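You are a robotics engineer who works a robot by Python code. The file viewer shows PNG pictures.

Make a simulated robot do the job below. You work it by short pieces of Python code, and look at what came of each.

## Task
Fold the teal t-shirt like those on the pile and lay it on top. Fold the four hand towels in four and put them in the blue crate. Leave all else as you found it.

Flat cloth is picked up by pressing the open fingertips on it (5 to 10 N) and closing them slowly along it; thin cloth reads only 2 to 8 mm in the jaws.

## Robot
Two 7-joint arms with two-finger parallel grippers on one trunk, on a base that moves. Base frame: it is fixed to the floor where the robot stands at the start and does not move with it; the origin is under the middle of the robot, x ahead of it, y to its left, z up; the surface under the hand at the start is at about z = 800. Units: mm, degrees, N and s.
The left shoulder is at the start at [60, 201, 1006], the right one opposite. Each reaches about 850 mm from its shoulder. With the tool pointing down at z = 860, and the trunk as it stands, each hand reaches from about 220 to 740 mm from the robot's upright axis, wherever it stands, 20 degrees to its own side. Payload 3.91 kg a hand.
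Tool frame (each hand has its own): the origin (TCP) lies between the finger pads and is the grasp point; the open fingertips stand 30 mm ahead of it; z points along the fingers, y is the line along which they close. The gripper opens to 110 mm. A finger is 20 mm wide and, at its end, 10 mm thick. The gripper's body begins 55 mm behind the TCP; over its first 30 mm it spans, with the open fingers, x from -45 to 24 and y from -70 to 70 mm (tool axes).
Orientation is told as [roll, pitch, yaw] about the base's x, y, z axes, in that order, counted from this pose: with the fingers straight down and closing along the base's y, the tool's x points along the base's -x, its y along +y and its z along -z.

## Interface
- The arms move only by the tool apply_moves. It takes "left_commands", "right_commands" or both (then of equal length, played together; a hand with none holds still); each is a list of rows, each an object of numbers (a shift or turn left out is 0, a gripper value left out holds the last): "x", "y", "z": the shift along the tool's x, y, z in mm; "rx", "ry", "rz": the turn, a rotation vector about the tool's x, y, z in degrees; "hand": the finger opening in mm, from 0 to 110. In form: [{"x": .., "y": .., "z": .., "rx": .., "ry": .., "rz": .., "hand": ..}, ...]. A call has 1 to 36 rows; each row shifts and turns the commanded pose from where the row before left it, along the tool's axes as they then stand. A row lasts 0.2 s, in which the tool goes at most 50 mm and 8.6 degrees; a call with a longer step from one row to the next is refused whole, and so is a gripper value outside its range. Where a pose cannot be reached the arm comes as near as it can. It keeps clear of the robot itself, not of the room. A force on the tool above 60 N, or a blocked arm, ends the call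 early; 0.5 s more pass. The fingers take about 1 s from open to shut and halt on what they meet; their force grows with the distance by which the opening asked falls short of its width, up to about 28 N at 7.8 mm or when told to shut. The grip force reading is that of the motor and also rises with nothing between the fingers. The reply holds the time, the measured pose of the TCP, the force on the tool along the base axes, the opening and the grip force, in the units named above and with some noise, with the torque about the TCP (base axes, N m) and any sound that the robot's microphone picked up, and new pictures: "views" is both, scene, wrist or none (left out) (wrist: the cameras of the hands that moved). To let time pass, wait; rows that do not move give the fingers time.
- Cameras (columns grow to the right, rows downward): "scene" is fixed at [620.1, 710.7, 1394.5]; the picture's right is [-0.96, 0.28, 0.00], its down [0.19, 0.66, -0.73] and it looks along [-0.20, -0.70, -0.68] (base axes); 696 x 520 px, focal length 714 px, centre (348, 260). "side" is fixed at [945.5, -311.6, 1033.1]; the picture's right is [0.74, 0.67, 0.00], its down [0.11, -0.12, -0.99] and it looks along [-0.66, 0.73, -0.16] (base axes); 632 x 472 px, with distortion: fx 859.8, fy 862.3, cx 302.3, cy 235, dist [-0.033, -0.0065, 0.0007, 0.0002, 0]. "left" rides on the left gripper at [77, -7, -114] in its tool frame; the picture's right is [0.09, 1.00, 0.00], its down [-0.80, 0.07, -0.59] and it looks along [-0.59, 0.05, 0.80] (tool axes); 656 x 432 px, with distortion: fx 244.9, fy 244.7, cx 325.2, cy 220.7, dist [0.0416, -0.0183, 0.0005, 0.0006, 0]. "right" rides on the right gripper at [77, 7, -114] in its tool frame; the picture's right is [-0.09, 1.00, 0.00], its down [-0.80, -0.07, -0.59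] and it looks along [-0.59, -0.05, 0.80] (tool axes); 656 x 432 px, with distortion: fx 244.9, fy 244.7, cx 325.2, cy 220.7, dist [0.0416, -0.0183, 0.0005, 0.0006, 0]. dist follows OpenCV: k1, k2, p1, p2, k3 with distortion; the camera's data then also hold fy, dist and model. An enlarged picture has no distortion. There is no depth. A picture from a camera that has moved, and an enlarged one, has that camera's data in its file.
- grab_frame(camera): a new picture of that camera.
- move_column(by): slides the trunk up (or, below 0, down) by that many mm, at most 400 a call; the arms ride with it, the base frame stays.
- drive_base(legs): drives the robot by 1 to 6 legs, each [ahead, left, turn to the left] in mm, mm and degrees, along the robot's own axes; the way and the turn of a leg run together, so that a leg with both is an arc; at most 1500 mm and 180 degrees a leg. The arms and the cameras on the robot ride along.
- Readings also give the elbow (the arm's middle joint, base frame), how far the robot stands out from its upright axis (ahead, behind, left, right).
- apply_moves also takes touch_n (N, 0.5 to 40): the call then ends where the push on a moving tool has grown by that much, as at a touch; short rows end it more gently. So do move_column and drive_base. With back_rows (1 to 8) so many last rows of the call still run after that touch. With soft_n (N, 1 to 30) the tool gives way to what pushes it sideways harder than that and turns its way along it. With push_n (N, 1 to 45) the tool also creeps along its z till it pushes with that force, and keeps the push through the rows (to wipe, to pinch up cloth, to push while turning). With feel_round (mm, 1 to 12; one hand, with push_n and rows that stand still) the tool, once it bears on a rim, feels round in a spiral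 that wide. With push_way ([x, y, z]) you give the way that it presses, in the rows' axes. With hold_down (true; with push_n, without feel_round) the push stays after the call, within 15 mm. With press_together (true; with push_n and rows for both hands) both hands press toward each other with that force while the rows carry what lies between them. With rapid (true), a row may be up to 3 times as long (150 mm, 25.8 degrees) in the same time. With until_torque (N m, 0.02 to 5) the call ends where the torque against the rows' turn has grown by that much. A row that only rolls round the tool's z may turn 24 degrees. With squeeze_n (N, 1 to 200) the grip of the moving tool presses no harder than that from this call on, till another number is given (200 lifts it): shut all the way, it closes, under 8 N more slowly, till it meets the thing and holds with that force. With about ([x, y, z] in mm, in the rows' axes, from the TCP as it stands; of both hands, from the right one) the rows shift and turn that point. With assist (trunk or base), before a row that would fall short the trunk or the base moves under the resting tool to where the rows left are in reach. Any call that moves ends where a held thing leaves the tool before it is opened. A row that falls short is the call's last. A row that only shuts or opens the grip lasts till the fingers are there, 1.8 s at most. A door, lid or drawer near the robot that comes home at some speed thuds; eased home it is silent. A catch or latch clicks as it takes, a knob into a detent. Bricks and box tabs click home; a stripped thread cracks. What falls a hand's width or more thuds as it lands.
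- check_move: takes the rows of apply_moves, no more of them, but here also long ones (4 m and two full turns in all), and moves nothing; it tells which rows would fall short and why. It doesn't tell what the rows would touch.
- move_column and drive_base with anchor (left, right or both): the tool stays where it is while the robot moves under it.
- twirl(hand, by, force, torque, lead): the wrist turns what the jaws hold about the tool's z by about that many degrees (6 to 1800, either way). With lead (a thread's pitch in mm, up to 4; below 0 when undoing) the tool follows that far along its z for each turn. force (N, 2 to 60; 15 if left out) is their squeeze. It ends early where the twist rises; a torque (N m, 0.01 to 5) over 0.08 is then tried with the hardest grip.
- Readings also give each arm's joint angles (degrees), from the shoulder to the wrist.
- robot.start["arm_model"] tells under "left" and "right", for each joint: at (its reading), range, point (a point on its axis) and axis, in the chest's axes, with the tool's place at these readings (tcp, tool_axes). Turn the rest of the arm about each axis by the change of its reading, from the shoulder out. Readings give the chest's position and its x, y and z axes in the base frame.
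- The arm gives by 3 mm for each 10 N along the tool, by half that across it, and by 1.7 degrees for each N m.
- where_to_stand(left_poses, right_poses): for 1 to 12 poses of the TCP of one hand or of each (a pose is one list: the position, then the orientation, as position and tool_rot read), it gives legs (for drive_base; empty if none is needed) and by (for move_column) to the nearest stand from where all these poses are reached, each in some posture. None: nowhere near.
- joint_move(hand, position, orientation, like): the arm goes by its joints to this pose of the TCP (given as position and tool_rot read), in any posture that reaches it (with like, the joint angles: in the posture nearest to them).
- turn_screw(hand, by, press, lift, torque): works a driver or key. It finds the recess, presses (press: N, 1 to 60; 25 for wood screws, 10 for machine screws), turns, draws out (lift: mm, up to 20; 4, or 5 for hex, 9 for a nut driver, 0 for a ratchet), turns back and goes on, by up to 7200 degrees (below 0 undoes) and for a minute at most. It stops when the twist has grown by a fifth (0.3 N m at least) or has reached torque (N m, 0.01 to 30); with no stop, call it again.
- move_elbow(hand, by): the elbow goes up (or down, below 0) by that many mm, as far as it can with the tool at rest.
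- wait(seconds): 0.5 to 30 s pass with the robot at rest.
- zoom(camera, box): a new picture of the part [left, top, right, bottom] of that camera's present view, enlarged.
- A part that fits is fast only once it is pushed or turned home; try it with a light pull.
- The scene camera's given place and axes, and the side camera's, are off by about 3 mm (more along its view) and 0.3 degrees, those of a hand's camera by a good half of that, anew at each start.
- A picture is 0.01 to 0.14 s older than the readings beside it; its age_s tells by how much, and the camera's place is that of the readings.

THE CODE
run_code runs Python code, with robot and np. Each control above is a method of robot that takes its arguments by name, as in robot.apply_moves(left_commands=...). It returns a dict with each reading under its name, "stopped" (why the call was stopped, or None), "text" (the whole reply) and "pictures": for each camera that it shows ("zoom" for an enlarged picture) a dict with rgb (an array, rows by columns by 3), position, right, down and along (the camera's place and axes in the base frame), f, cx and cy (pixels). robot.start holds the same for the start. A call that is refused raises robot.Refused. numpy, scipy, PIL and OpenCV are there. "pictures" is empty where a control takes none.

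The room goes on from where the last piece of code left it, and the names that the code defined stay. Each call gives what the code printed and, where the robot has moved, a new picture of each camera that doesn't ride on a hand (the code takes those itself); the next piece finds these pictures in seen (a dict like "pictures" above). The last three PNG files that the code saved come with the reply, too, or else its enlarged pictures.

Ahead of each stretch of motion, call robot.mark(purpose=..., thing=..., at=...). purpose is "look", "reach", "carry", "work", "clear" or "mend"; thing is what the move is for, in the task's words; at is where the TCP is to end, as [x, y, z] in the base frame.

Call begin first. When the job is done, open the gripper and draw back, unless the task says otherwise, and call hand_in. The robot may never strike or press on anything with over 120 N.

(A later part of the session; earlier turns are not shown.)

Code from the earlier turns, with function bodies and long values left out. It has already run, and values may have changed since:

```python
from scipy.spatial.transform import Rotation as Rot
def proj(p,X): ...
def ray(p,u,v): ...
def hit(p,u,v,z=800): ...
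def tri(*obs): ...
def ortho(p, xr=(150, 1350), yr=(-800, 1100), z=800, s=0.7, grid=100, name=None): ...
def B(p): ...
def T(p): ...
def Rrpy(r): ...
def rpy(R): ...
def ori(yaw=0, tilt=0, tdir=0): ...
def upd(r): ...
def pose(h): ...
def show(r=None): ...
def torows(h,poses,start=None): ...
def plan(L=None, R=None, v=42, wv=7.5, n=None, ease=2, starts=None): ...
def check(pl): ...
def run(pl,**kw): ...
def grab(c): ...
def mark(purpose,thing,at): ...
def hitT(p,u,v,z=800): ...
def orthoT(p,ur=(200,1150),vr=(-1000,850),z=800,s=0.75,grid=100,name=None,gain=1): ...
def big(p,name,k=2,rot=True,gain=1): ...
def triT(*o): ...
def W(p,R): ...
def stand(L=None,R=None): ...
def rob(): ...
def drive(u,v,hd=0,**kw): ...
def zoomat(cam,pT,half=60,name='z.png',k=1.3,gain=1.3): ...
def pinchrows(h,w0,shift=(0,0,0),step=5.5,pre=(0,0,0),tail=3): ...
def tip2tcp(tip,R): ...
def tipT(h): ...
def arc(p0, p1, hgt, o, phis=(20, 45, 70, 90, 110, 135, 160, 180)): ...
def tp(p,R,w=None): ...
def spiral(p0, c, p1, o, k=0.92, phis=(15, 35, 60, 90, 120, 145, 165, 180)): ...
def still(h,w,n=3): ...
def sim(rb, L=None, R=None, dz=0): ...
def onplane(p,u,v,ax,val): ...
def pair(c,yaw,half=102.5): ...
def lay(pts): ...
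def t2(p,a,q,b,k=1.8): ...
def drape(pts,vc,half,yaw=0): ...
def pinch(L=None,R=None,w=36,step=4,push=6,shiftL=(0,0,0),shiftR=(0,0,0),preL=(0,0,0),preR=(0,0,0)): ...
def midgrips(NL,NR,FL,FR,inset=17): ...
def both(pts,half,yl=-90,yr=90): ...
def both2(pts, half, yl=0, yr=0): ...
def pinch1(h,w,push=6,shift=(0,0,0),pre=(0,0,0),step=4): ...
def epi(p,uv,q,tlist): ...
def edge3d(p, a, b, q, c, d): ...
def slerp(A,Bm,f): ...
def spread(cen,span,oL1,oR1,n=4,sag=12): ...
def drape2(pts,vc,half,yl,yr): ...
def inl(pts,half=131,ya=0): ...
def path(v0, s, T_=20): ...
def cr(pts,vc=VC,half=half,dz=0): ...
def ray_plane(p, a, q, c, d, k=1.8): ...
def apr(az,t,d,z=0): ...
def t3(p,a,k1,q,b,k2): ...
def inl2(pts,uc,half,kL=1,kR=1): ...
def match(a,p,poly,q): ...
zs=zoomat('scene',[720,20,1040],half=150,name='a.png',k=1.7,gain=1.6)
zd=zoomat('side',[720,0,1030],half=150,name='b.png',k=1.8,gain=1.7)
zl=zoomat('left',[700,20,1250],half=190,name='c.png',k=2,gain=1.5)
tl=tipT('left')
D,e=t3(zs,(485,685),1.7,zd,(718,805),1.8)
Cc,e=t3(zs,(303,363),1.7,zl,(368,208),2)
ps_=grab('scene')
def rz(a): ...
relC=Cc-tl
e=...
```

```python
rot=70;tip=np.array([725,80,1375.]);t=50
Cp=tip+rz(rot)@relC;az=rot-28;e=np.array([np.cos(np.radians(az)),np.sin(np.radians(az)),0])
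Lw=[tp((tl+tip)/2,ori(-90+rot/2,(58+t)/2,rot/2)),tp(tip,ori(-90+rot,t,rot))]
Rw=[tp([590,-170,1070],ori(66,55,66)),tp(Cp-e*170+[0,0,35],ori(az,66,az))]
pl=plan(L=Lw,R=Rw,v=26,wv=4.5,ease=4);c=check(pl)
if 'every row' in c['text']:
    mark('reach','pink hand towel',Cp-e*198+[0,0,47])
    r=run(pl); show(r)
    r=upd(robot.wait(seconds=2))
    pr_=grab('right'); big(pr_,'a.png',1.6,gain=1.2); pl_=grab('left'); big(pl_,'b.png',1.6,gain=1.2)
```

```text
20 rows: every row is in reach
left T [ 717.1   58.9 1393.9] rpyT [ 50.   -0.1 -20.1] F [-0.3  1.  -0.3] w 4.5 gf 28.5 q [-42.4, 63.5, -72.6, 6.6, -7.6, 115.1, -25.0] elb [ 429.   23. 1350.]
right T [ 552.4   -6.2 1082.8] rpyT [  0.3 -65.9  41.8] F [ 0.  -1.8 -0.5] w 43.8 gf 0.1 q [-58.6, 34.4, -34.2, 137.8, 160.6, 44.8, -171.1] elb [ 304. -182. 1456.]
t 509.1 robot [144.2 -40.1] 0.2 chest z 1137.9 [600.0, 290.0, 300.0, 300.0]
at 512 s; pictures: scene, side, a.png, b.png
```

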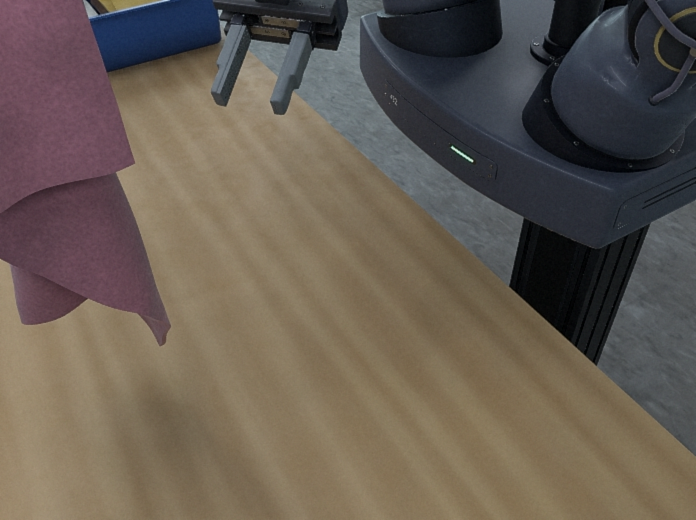

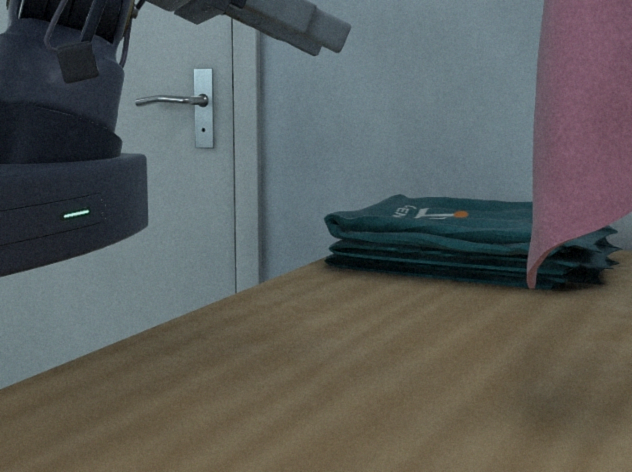

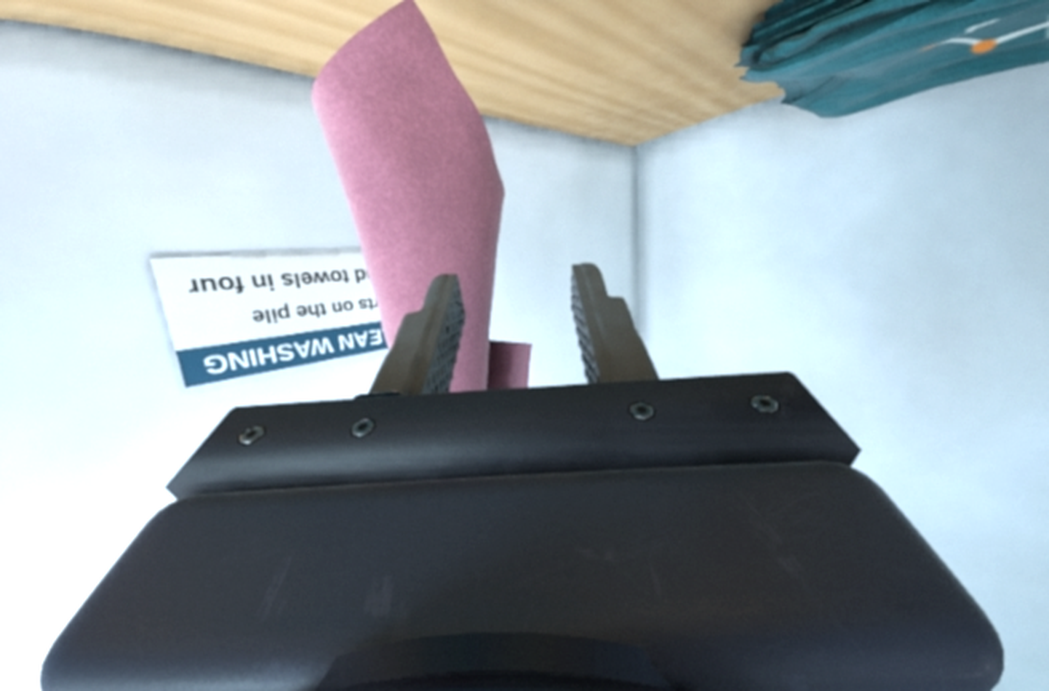

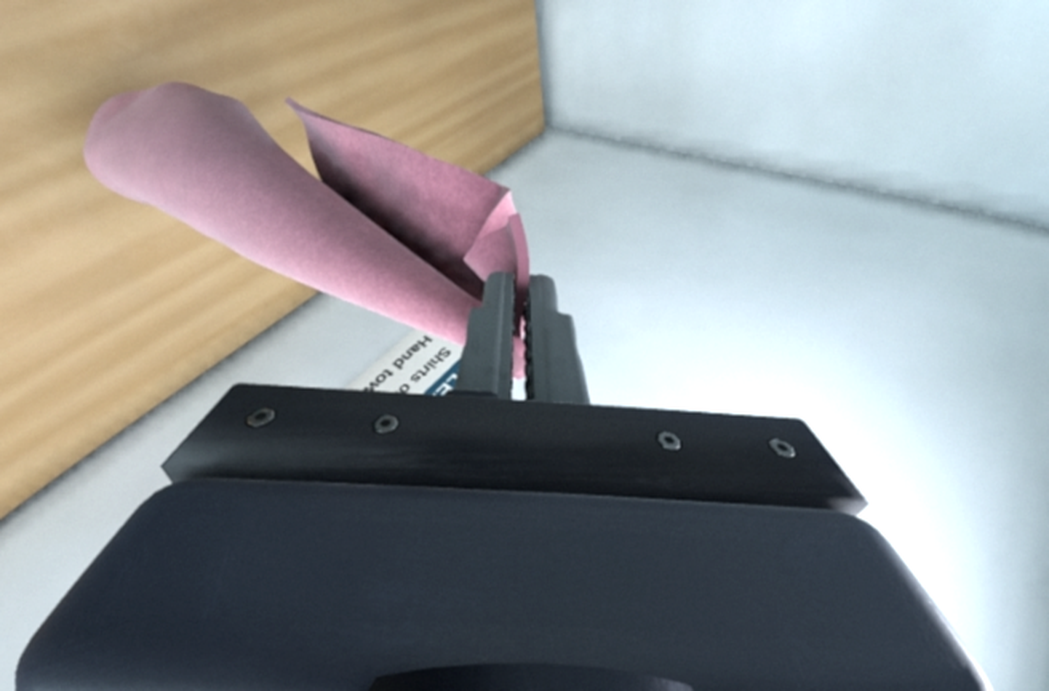

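```python
ps_=grab('scene');pr_=grab('right');pl_=grab('left');pd_=grab('side')
big(ps_,'a.png',1.6,gain=1.4);big(pr_,'b.png',1.6,gain=1.2);big(pl_,'c.png',1.6,gain=1.2)
tl=tipT('left');print(tl)
X,e=triT((ps_,135,161),(pr_,530/1.6,345/1.6),(pl_,288/1.6,100/1.6));print(X,e,np.linalg.norm(X-tl))
X,e=triT((ps_,163,346),(pd_,530,289));print(X,e,np.linalg.norm(X-tl))
print([ (j['range']) for j in robot.start['arm_model']['right']['joints']] if 'joints' in robot.start['arm_model']['right'] else robot.start['arm_model']['right'])
```

```text
[ 724.70173369   80.71397495 1374.97640883]
[ 702.3  127.  1126.8] [2.3 0.9 1.6] 253.44775337179408
[706.2  70.6 891.8] [2. 2.] 483.63627727088533
{'at': [-38.84, 45.2, -13.6, 82.62, -8.94, 62.97, 33.15], 'range': [[-129.0, 129.0], [-84.0, 118.0], [-147.0, 147.0], [2.0, 152.0], [-164.0, 164.0], [-115.0, 115.0], [-172.0, 172.0]], 'point': [[58.6, -147.0, -151.0], [58.3, -202.4, 0.1], [114.2, -184.6, 82.8], [244.7, -143.0, 275.8], [319.2, -94.4, 230.7], [477.7, 9.0, 134.7], [477.9, 9.1, 64.7]], 'axis': [[0.0016, 0.3438, -0.9391], [-0.6277, 0.7314, 0.2667], [0.5513, 0.1756, 0.8157], [-0.4808, 0.8658, 0.1385], [0.7471, 0.4872, -0.4523], [-0.5463, 0.8376, -0.0001], [0.0021, 0.0013, -1.0]], 'slides': [False, False, False, False, False, False, False], 'tcp': [478.2, 9.2, -70.3], 'tool_axes': [[-1.0, 0.0006, -0.0021], [0.0006, 1.0, 0.0013], [0.0021, 0.0013, -1.0]]}
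at 515 s; pictures: a.png, b.png, c.png
```

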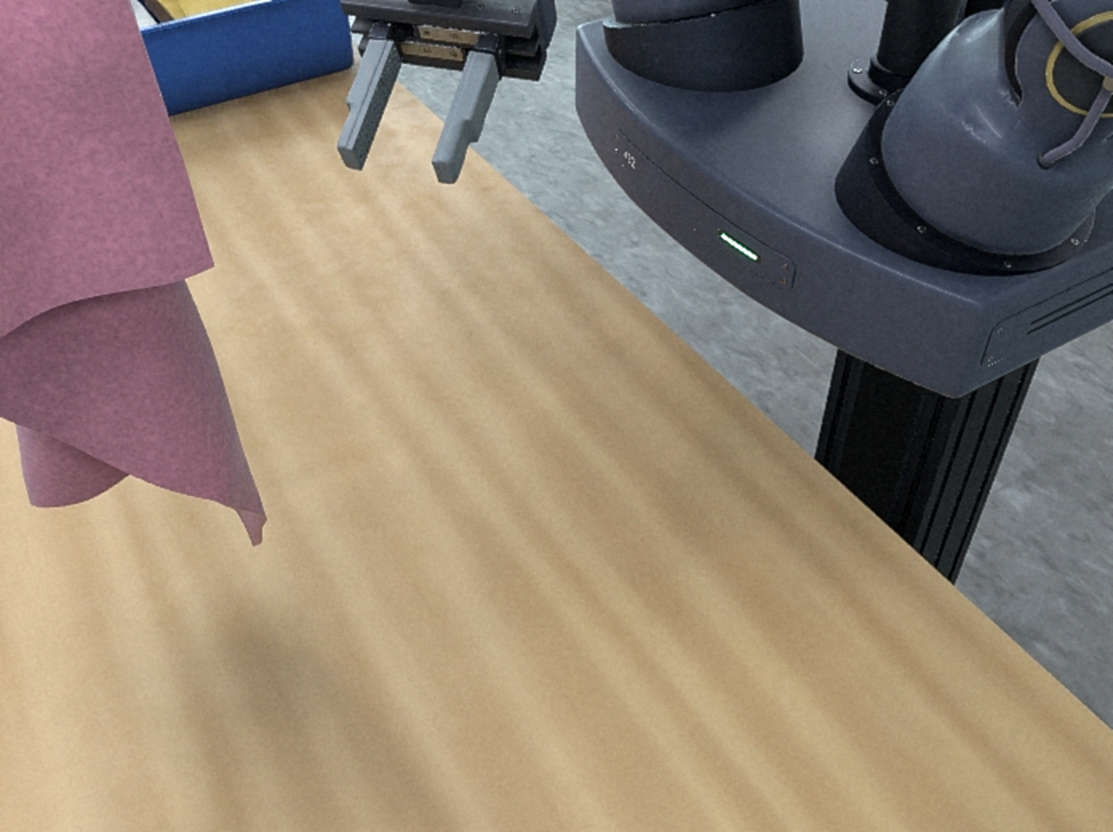

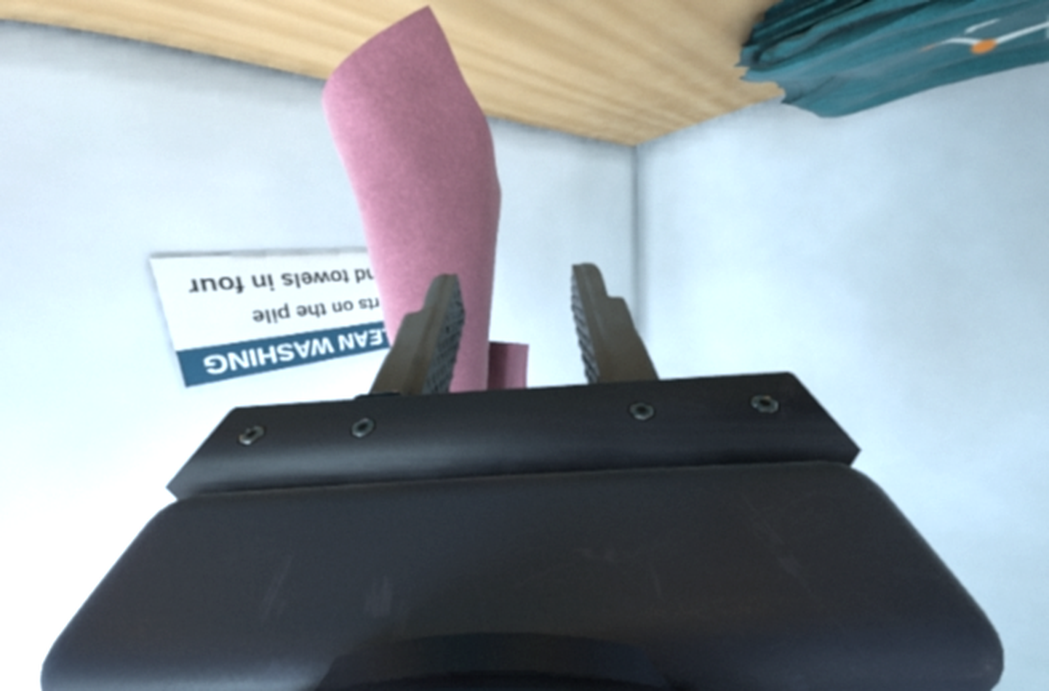

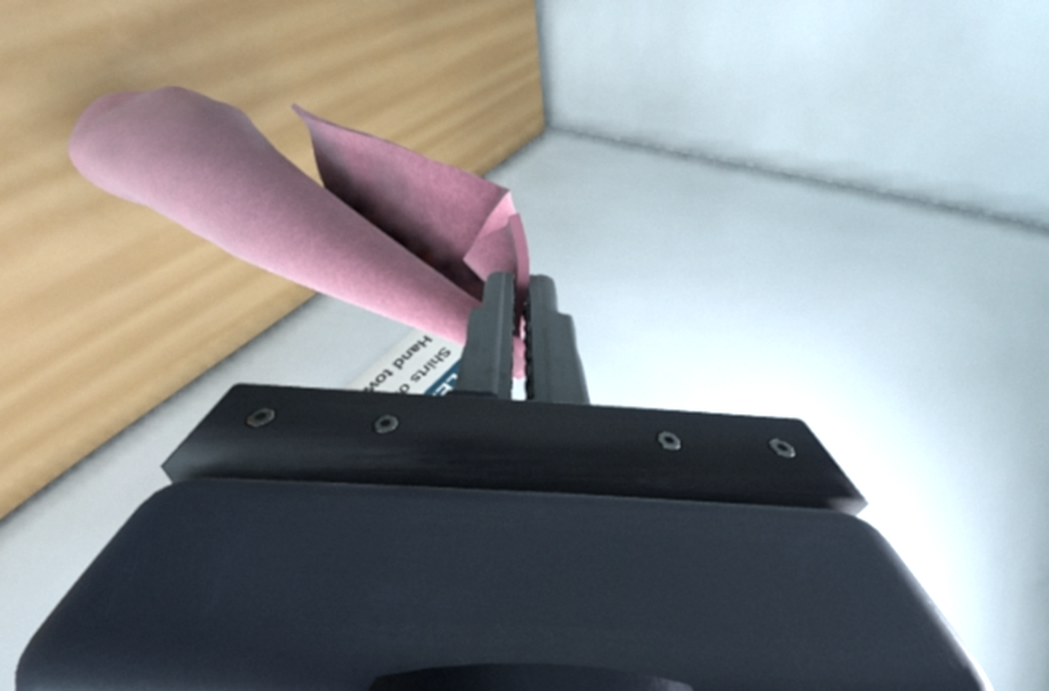

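```python
zl=zoomat('left',tl+[0,30,-70],half=100,name='a.png',k=2,gain=1.3)
zs=zoomat('scene',[760,120,1020],half=150,name='b.png',k=1.7,gain=1.6)
zd=zoomat('side',[760,80,1000],half=180,name='c.png',k=1.7,gain=1.7)
```

```text
at 519 s; pictures: a.png, b.png, c.png
```

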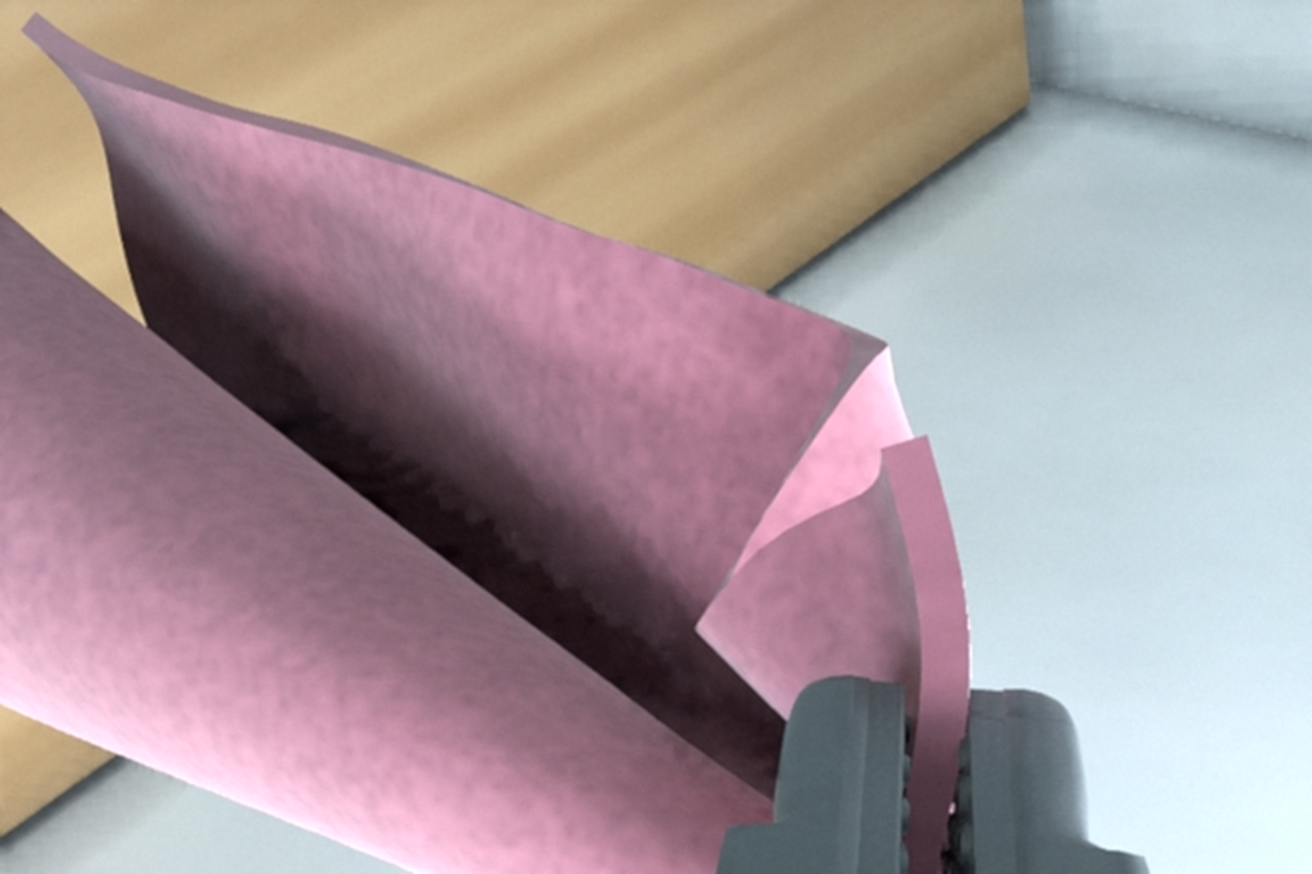

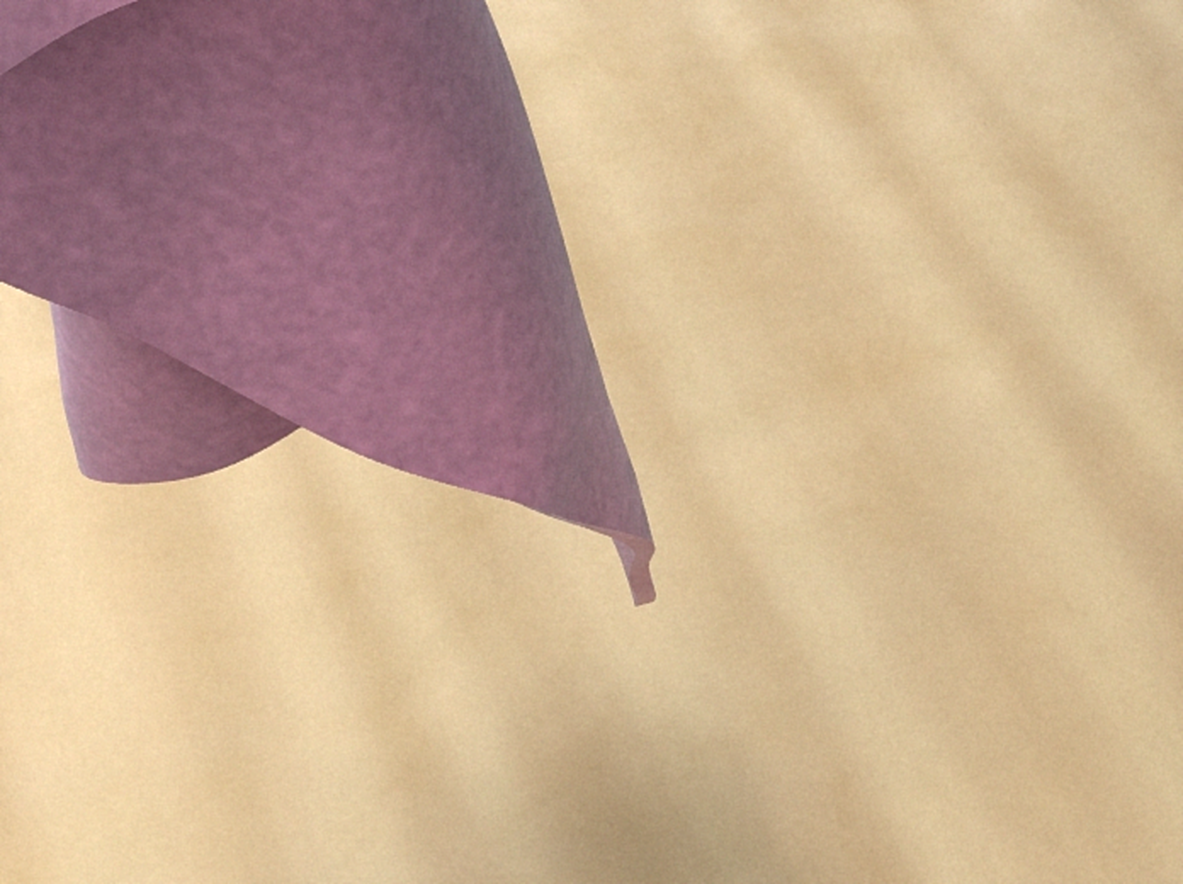

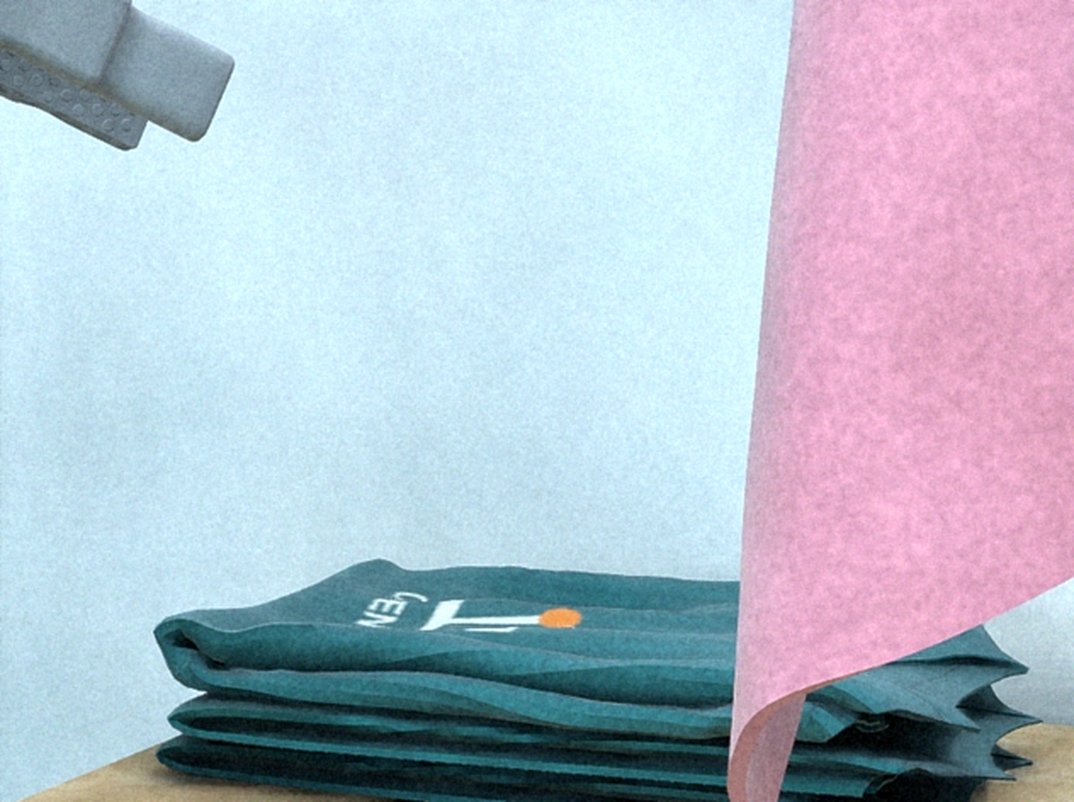

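```python
ps_=grab('scene');pr_=grab('right');pl_=grab('left')
zs=zoomat('scene',[720,127,1120],half=90,name='a.png',k=1.8,gain=1.6)
zl=zoomat('left',[715,127,1130],half=60,name='b.png',k=1.8,gain=1.3)
zr=zoomat('right',[702,127,1127],half=50,name='c.png',k=1.8,gain=1.3)
X=np.array([702,127,1127.])
for az,t in[(35,68),(25,68),(15,68),(15,55),(5,68)]:
    e=np.array([np.cos(np.radians(az)),np.sin(np.radians(az)),0])
    Rw=[tp(X-e*60+[0,0,25],ori(az,t,az)),tp(X+e*28+[0,0,18],ori(az,t,az))]
    print(az,t,end=' ');c=check(plan(R=Rw,v=30))
```

```text
35 68 10 rows: right hand would fall short: row 6, 7, 8, 9, 10 (row 6: the arm would meet the other arm; short by 10.0 mm and 1.0 degrees; another posture of the arm reaches the last pose; with assist the robot looks for a place from which the rows are in reach)
25 68 10 rows: right hand would fall short: row 5, 6, 7, 8, 9, 10 (row 5: the arm would meet the robot's body; short by 25.0 mm and 3.0 degrees; another posture of the arm reaches the last pose; with assist the robot looks for a place from which the rows are in reach)
15 68 11 rows: right hand would fall short: row 4, 5, 6, 7, 10, 11 (row 4: the arm would meet the robot's body; short by 23.0 mm and 4.0 degrees; another posture of the arm reaches the last pose; with assist the robot looks for a place from which the rows are in reach)
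15 55 11 rows: right hand would fall short: row 5, 6, 7, 8, 9, 10, 11 (row 5: the arm would meet the other arm; short by 19.0 mm and 3.0 degrees; the last pose is in reach with the trunk moved by -250.0 mm; with assist the robot looks for a place from which the rows are in reach)
5 68 11 rows: right hand would fall short: row 3, 4, 5, 6, 7, 10, 11 (row 3: the arm would meet the robot's body; short by 12.0 mm and 2.0 degrees; the last pose is in reach with the trunk moved by -250.0 mm; with assist the robot looks for a place from which the rows are in reach)
at 519 s; pictures: scene, side, a.png, b.png, c.png
```

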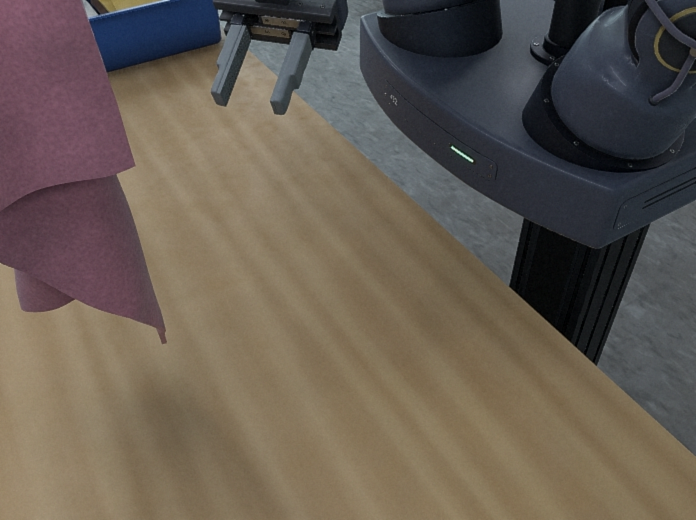

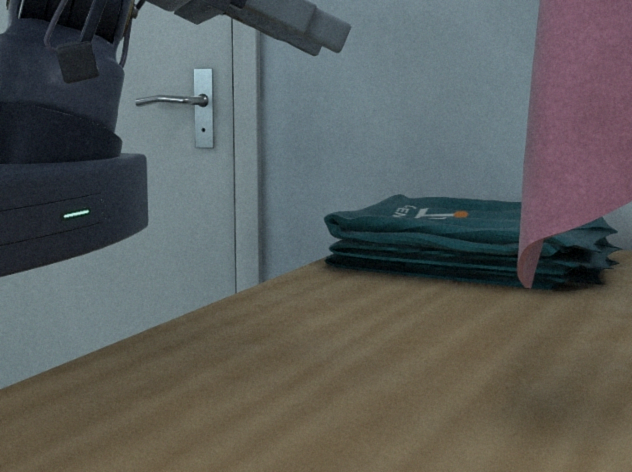

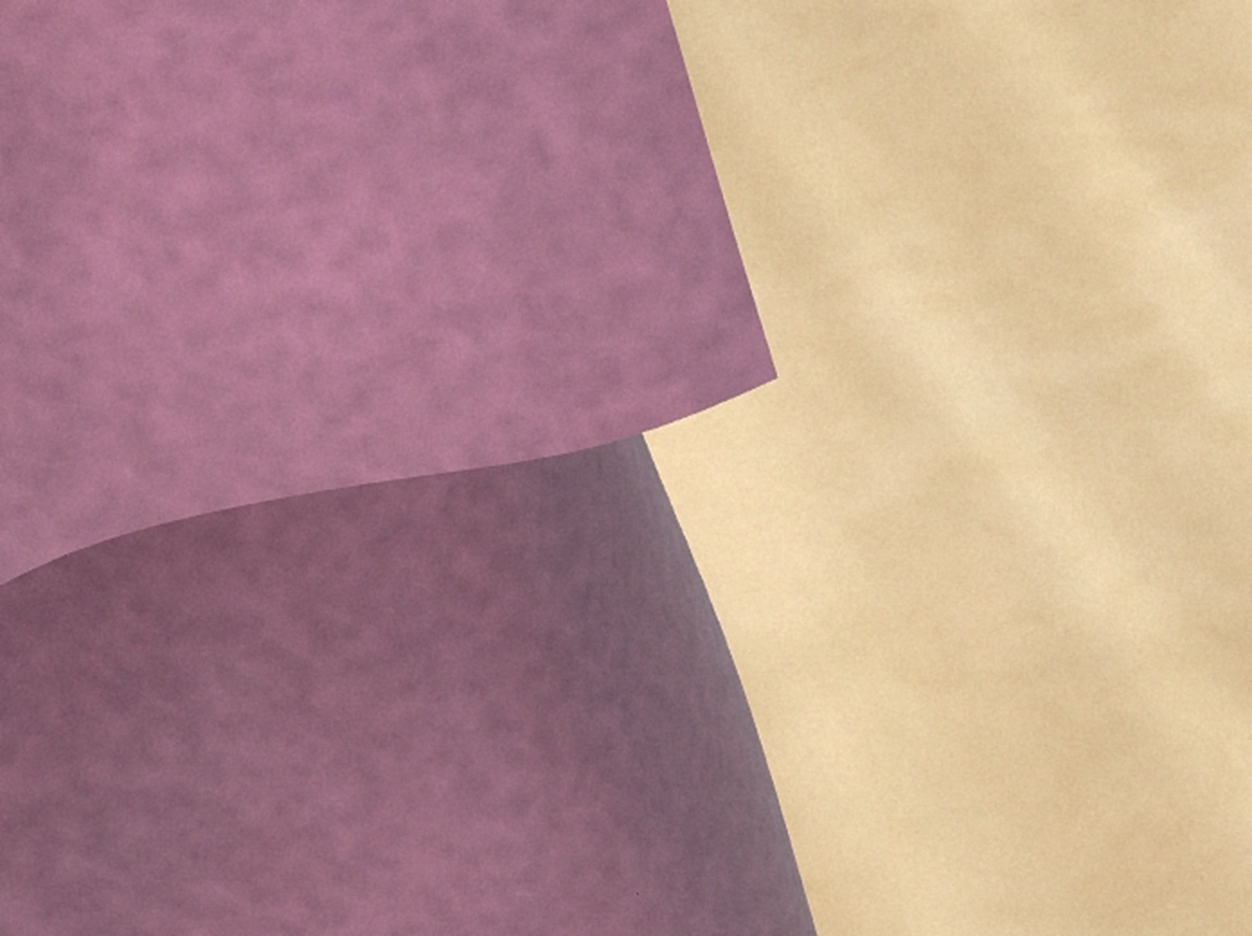

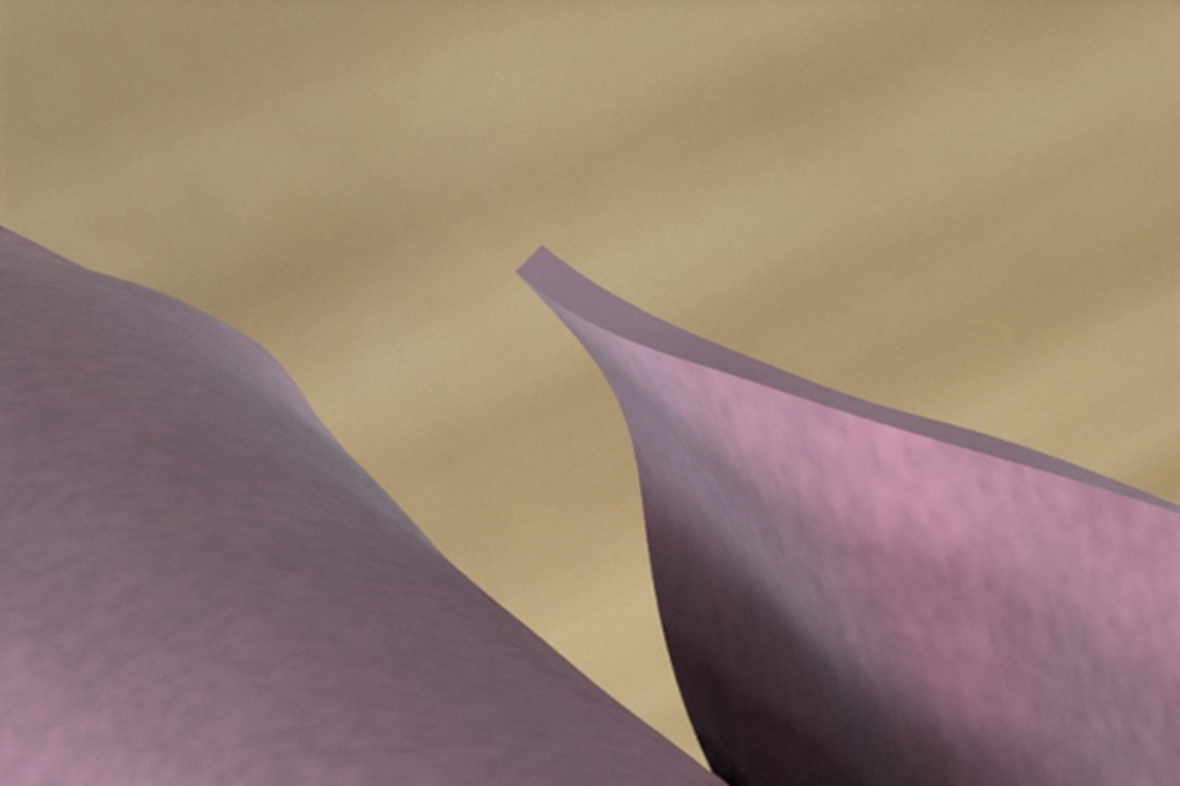

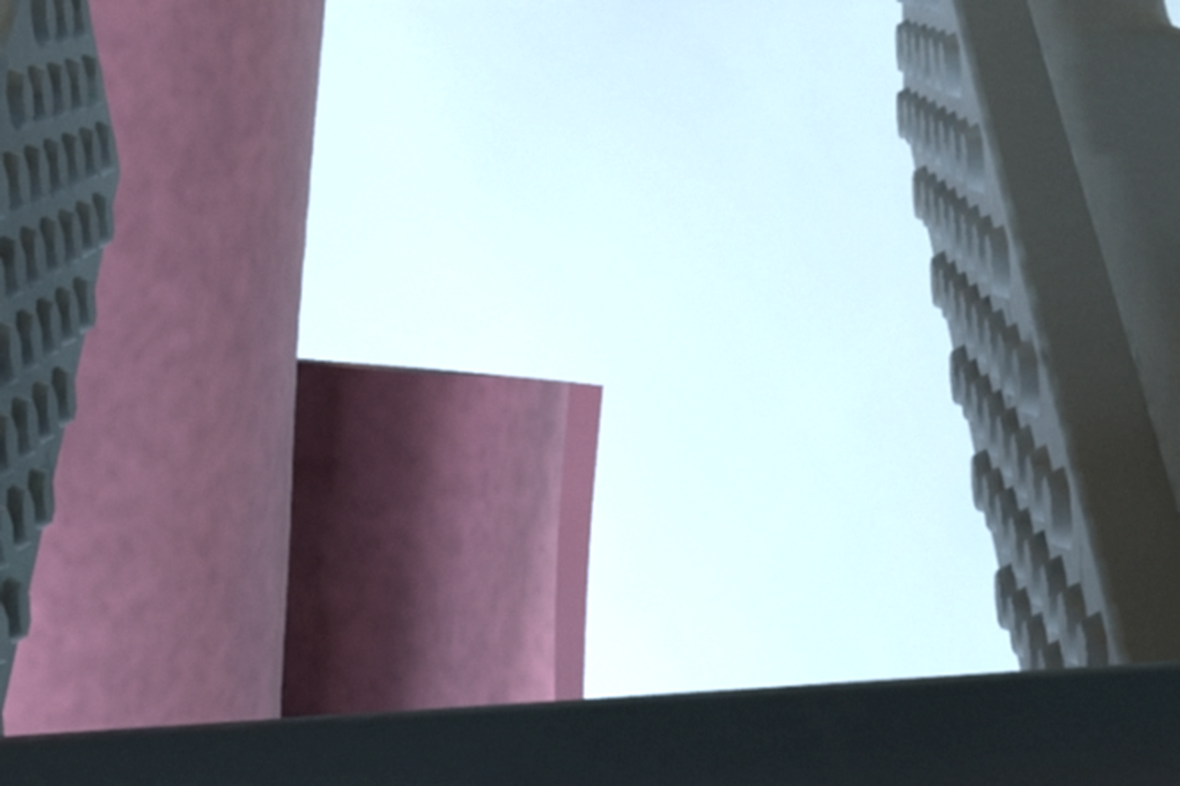

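```python
tl=tipT('left');o0=pose('left')[1]
for tip,ya,t,td in[([690,40,1320],50,32,20),([690,60,1320],45,35,35),([670,60,1310],50,25,30),([720,60,1330],50,40,20)]:
    tip=np.array(tip,float);o1=ori(ya,t,td);Xp=tip+rz(ya+20)@np.array([-22,46,-248.])
    Lw=[tp((tl+tip)/2,slerp(o0,o1,.5)),tp(tip,o1),tp(tip,o1)]
    az=88;e=np.array([np.cos(np.radians(az)),np.sin(np.radians(az)),0])
    Rw=[tp([590,-70,1075],ori(65,66,65)),tp(Xp-e*170+[0,0,35],ori(az,66,az)),tp(Xp+e*28+[0,0,18],ori(az,70,az))]
    print(tip,Xp.round(),end=' ');c=check(plan(L=Lw,R=Rw,v=26,wv=4.5))
```

```text
[ 690.   40. 1320.] [ 639.   35. 1072.] 29 rows: every row is in reach
[ 690.   60. 1320.] [ 639.   60. 1072.] 27 rows: every row is in reach
[ 670.   60. 1310.] [ 619.   55. 1062.] 29 rows: every row is in reach
[ 720.   60. 1330.] [ 669.   55. 1082.] 30 rows: every row is in reach
at 519 s; pictures: scene, side
```

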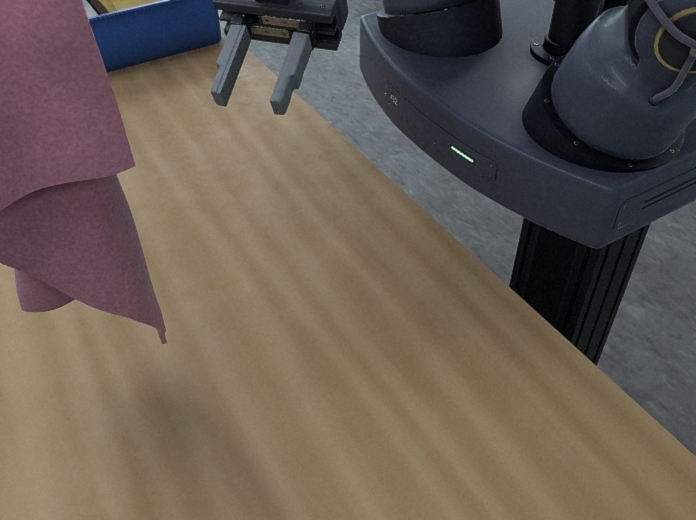

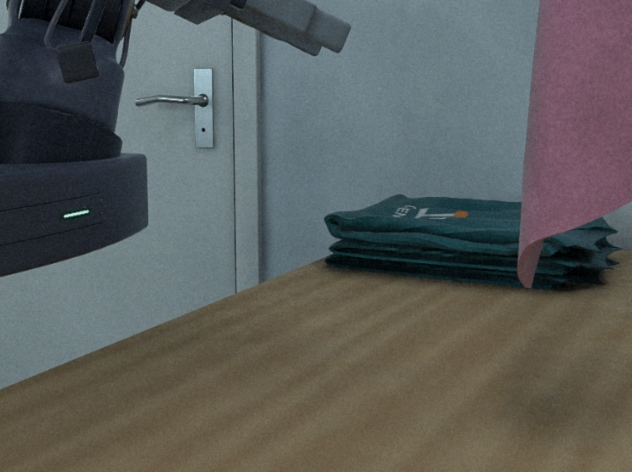

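```python
tip=np.array([700,70,1315.]);o1=ori(45,32,35);Xp=tip+rz(65)@np.array([-22,46,-248.])
az=85;e=np.array([np.cos(np.radians(az)),np.sin(np.radians(az)),0])
Lw=[tp((tl+tip)/2,slerp(o0,o1,.5)),tp(tip,o1)]
Rw=[tp([595,-60,1075],ori(65,66,65)),tp(Xp-e*180+[0,0,30],ori(az,66,az))]
pl=plan(L=Lw,R=Rw,v=26,wv=4.5,ease=4);c=check(pl)
if 'every row' in c['text']:
    mark('reach','pink hand towel',Xp-e*208+[0,0,42])
    r=run(pl); show(r)
    r=upd(robot.wait(seconds=2))
    ps_=grab('scene');pr_=grab('right');pl_=grab('left');pd_=grab('side')
    big(pr_,'a.png',1.6,gain=1.2); big(pl_,'b.png',1.6,gain=1.2)
```

```text
22 rows: every row is in reach
left T [ 686.9   60.4 1340.8] rpyT [ -5.9 -31.5  46.6] F [-0.3  0.5 -0.3] w 4.5 gf 28.3 q [-69.4, 51.1, -85.4, 58.6, 14.2, 81.1, 44.7] elb [ 298.    4. 1423.]
right T [ 630.8 -137.7 1109.1] rpyT [  0.1 -66.   84.7] F [-0.5 -1.2 -0.4] w 43.8 gf 0.0 q [-21.6, 38.4, -41.8, 100.0, 71.7, 81.1, -135.5] elb [ 400. -258. 1414.]
t 523.9 robot [144.3 -40.2] 0.2 chest z 1138.6 [570.0, 290.0, 290.0, 340.0]
at 526 s; pictures: scene, side, a.png, b.png
```

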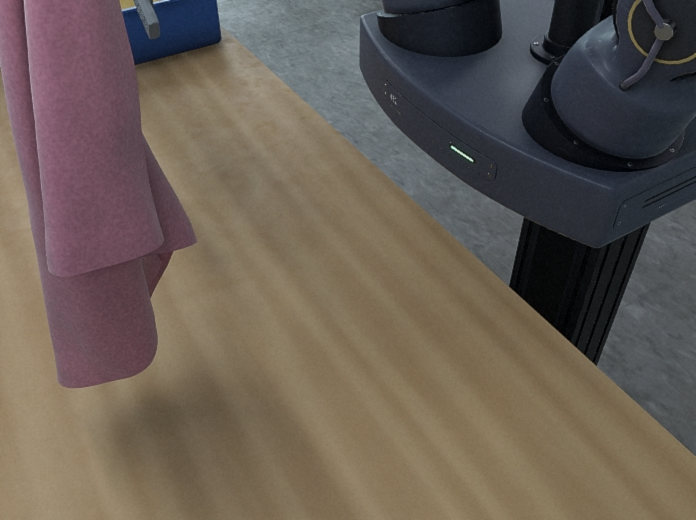

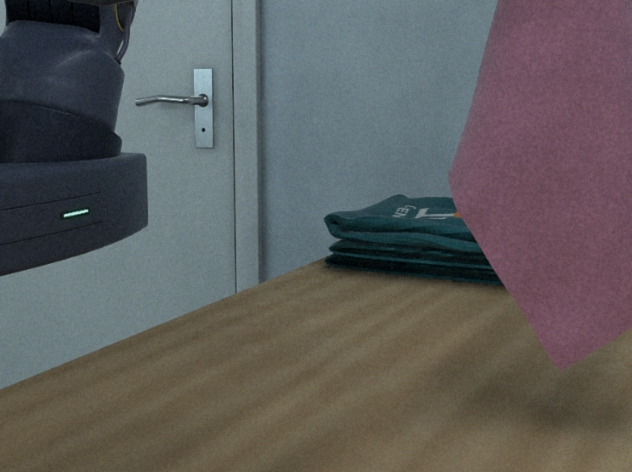

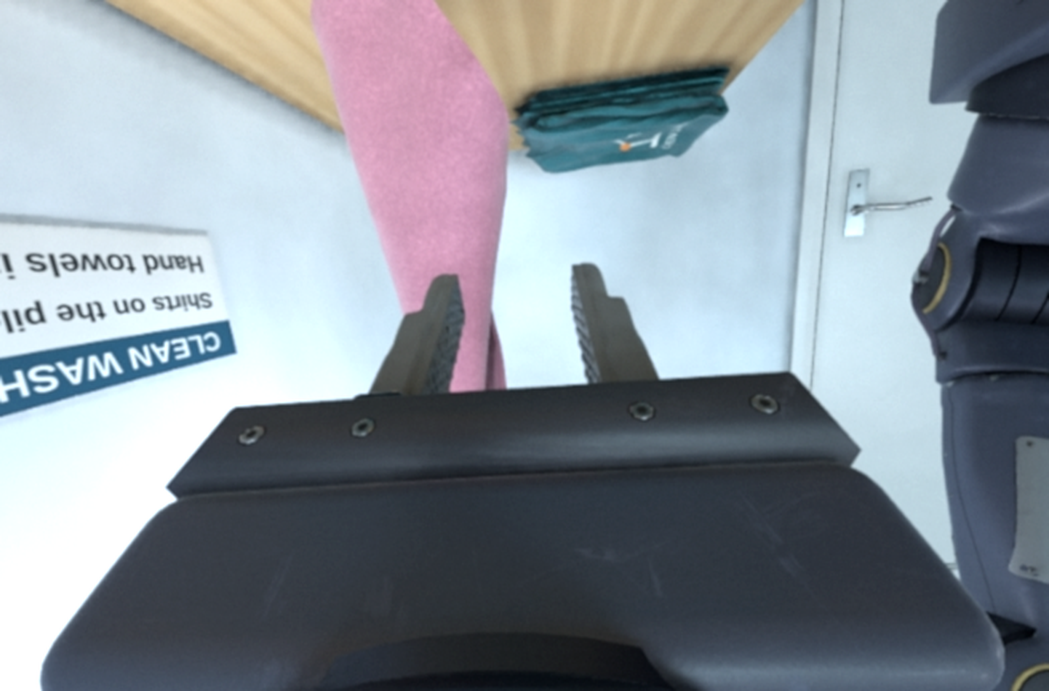

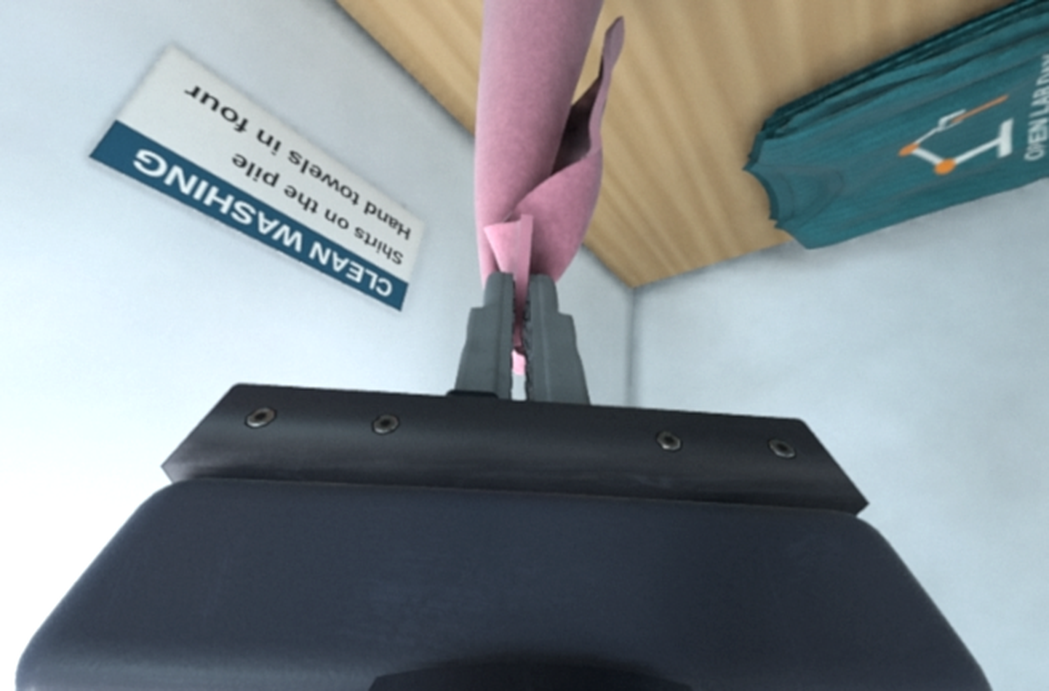

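```python
ps_=grab('scene');pr_=grab('right');pl_=grab('left')
X,e=triT((ps_,163,243),(pl_,620/1.6,18/1.6));print(X,e,np.linalg.norm(X-tipT('left')))
zs=zoomat('scene',X+[15,10,0],half=90,name='a.png',k=1.6,gain=1.6)
zl=zoomat('left',X+[0,0,60],half=70,name='b.png',k=1.6,gain=1.3)
zr=zoomat('right',X,half=60,name='c.png',k=1.6,gain=1.3)
```

```text
[ 697.2  122.8 1051.6] [0.9 0.9] 269.124911770125
at 531 s; pictures: a.png, b.png, c.png
```

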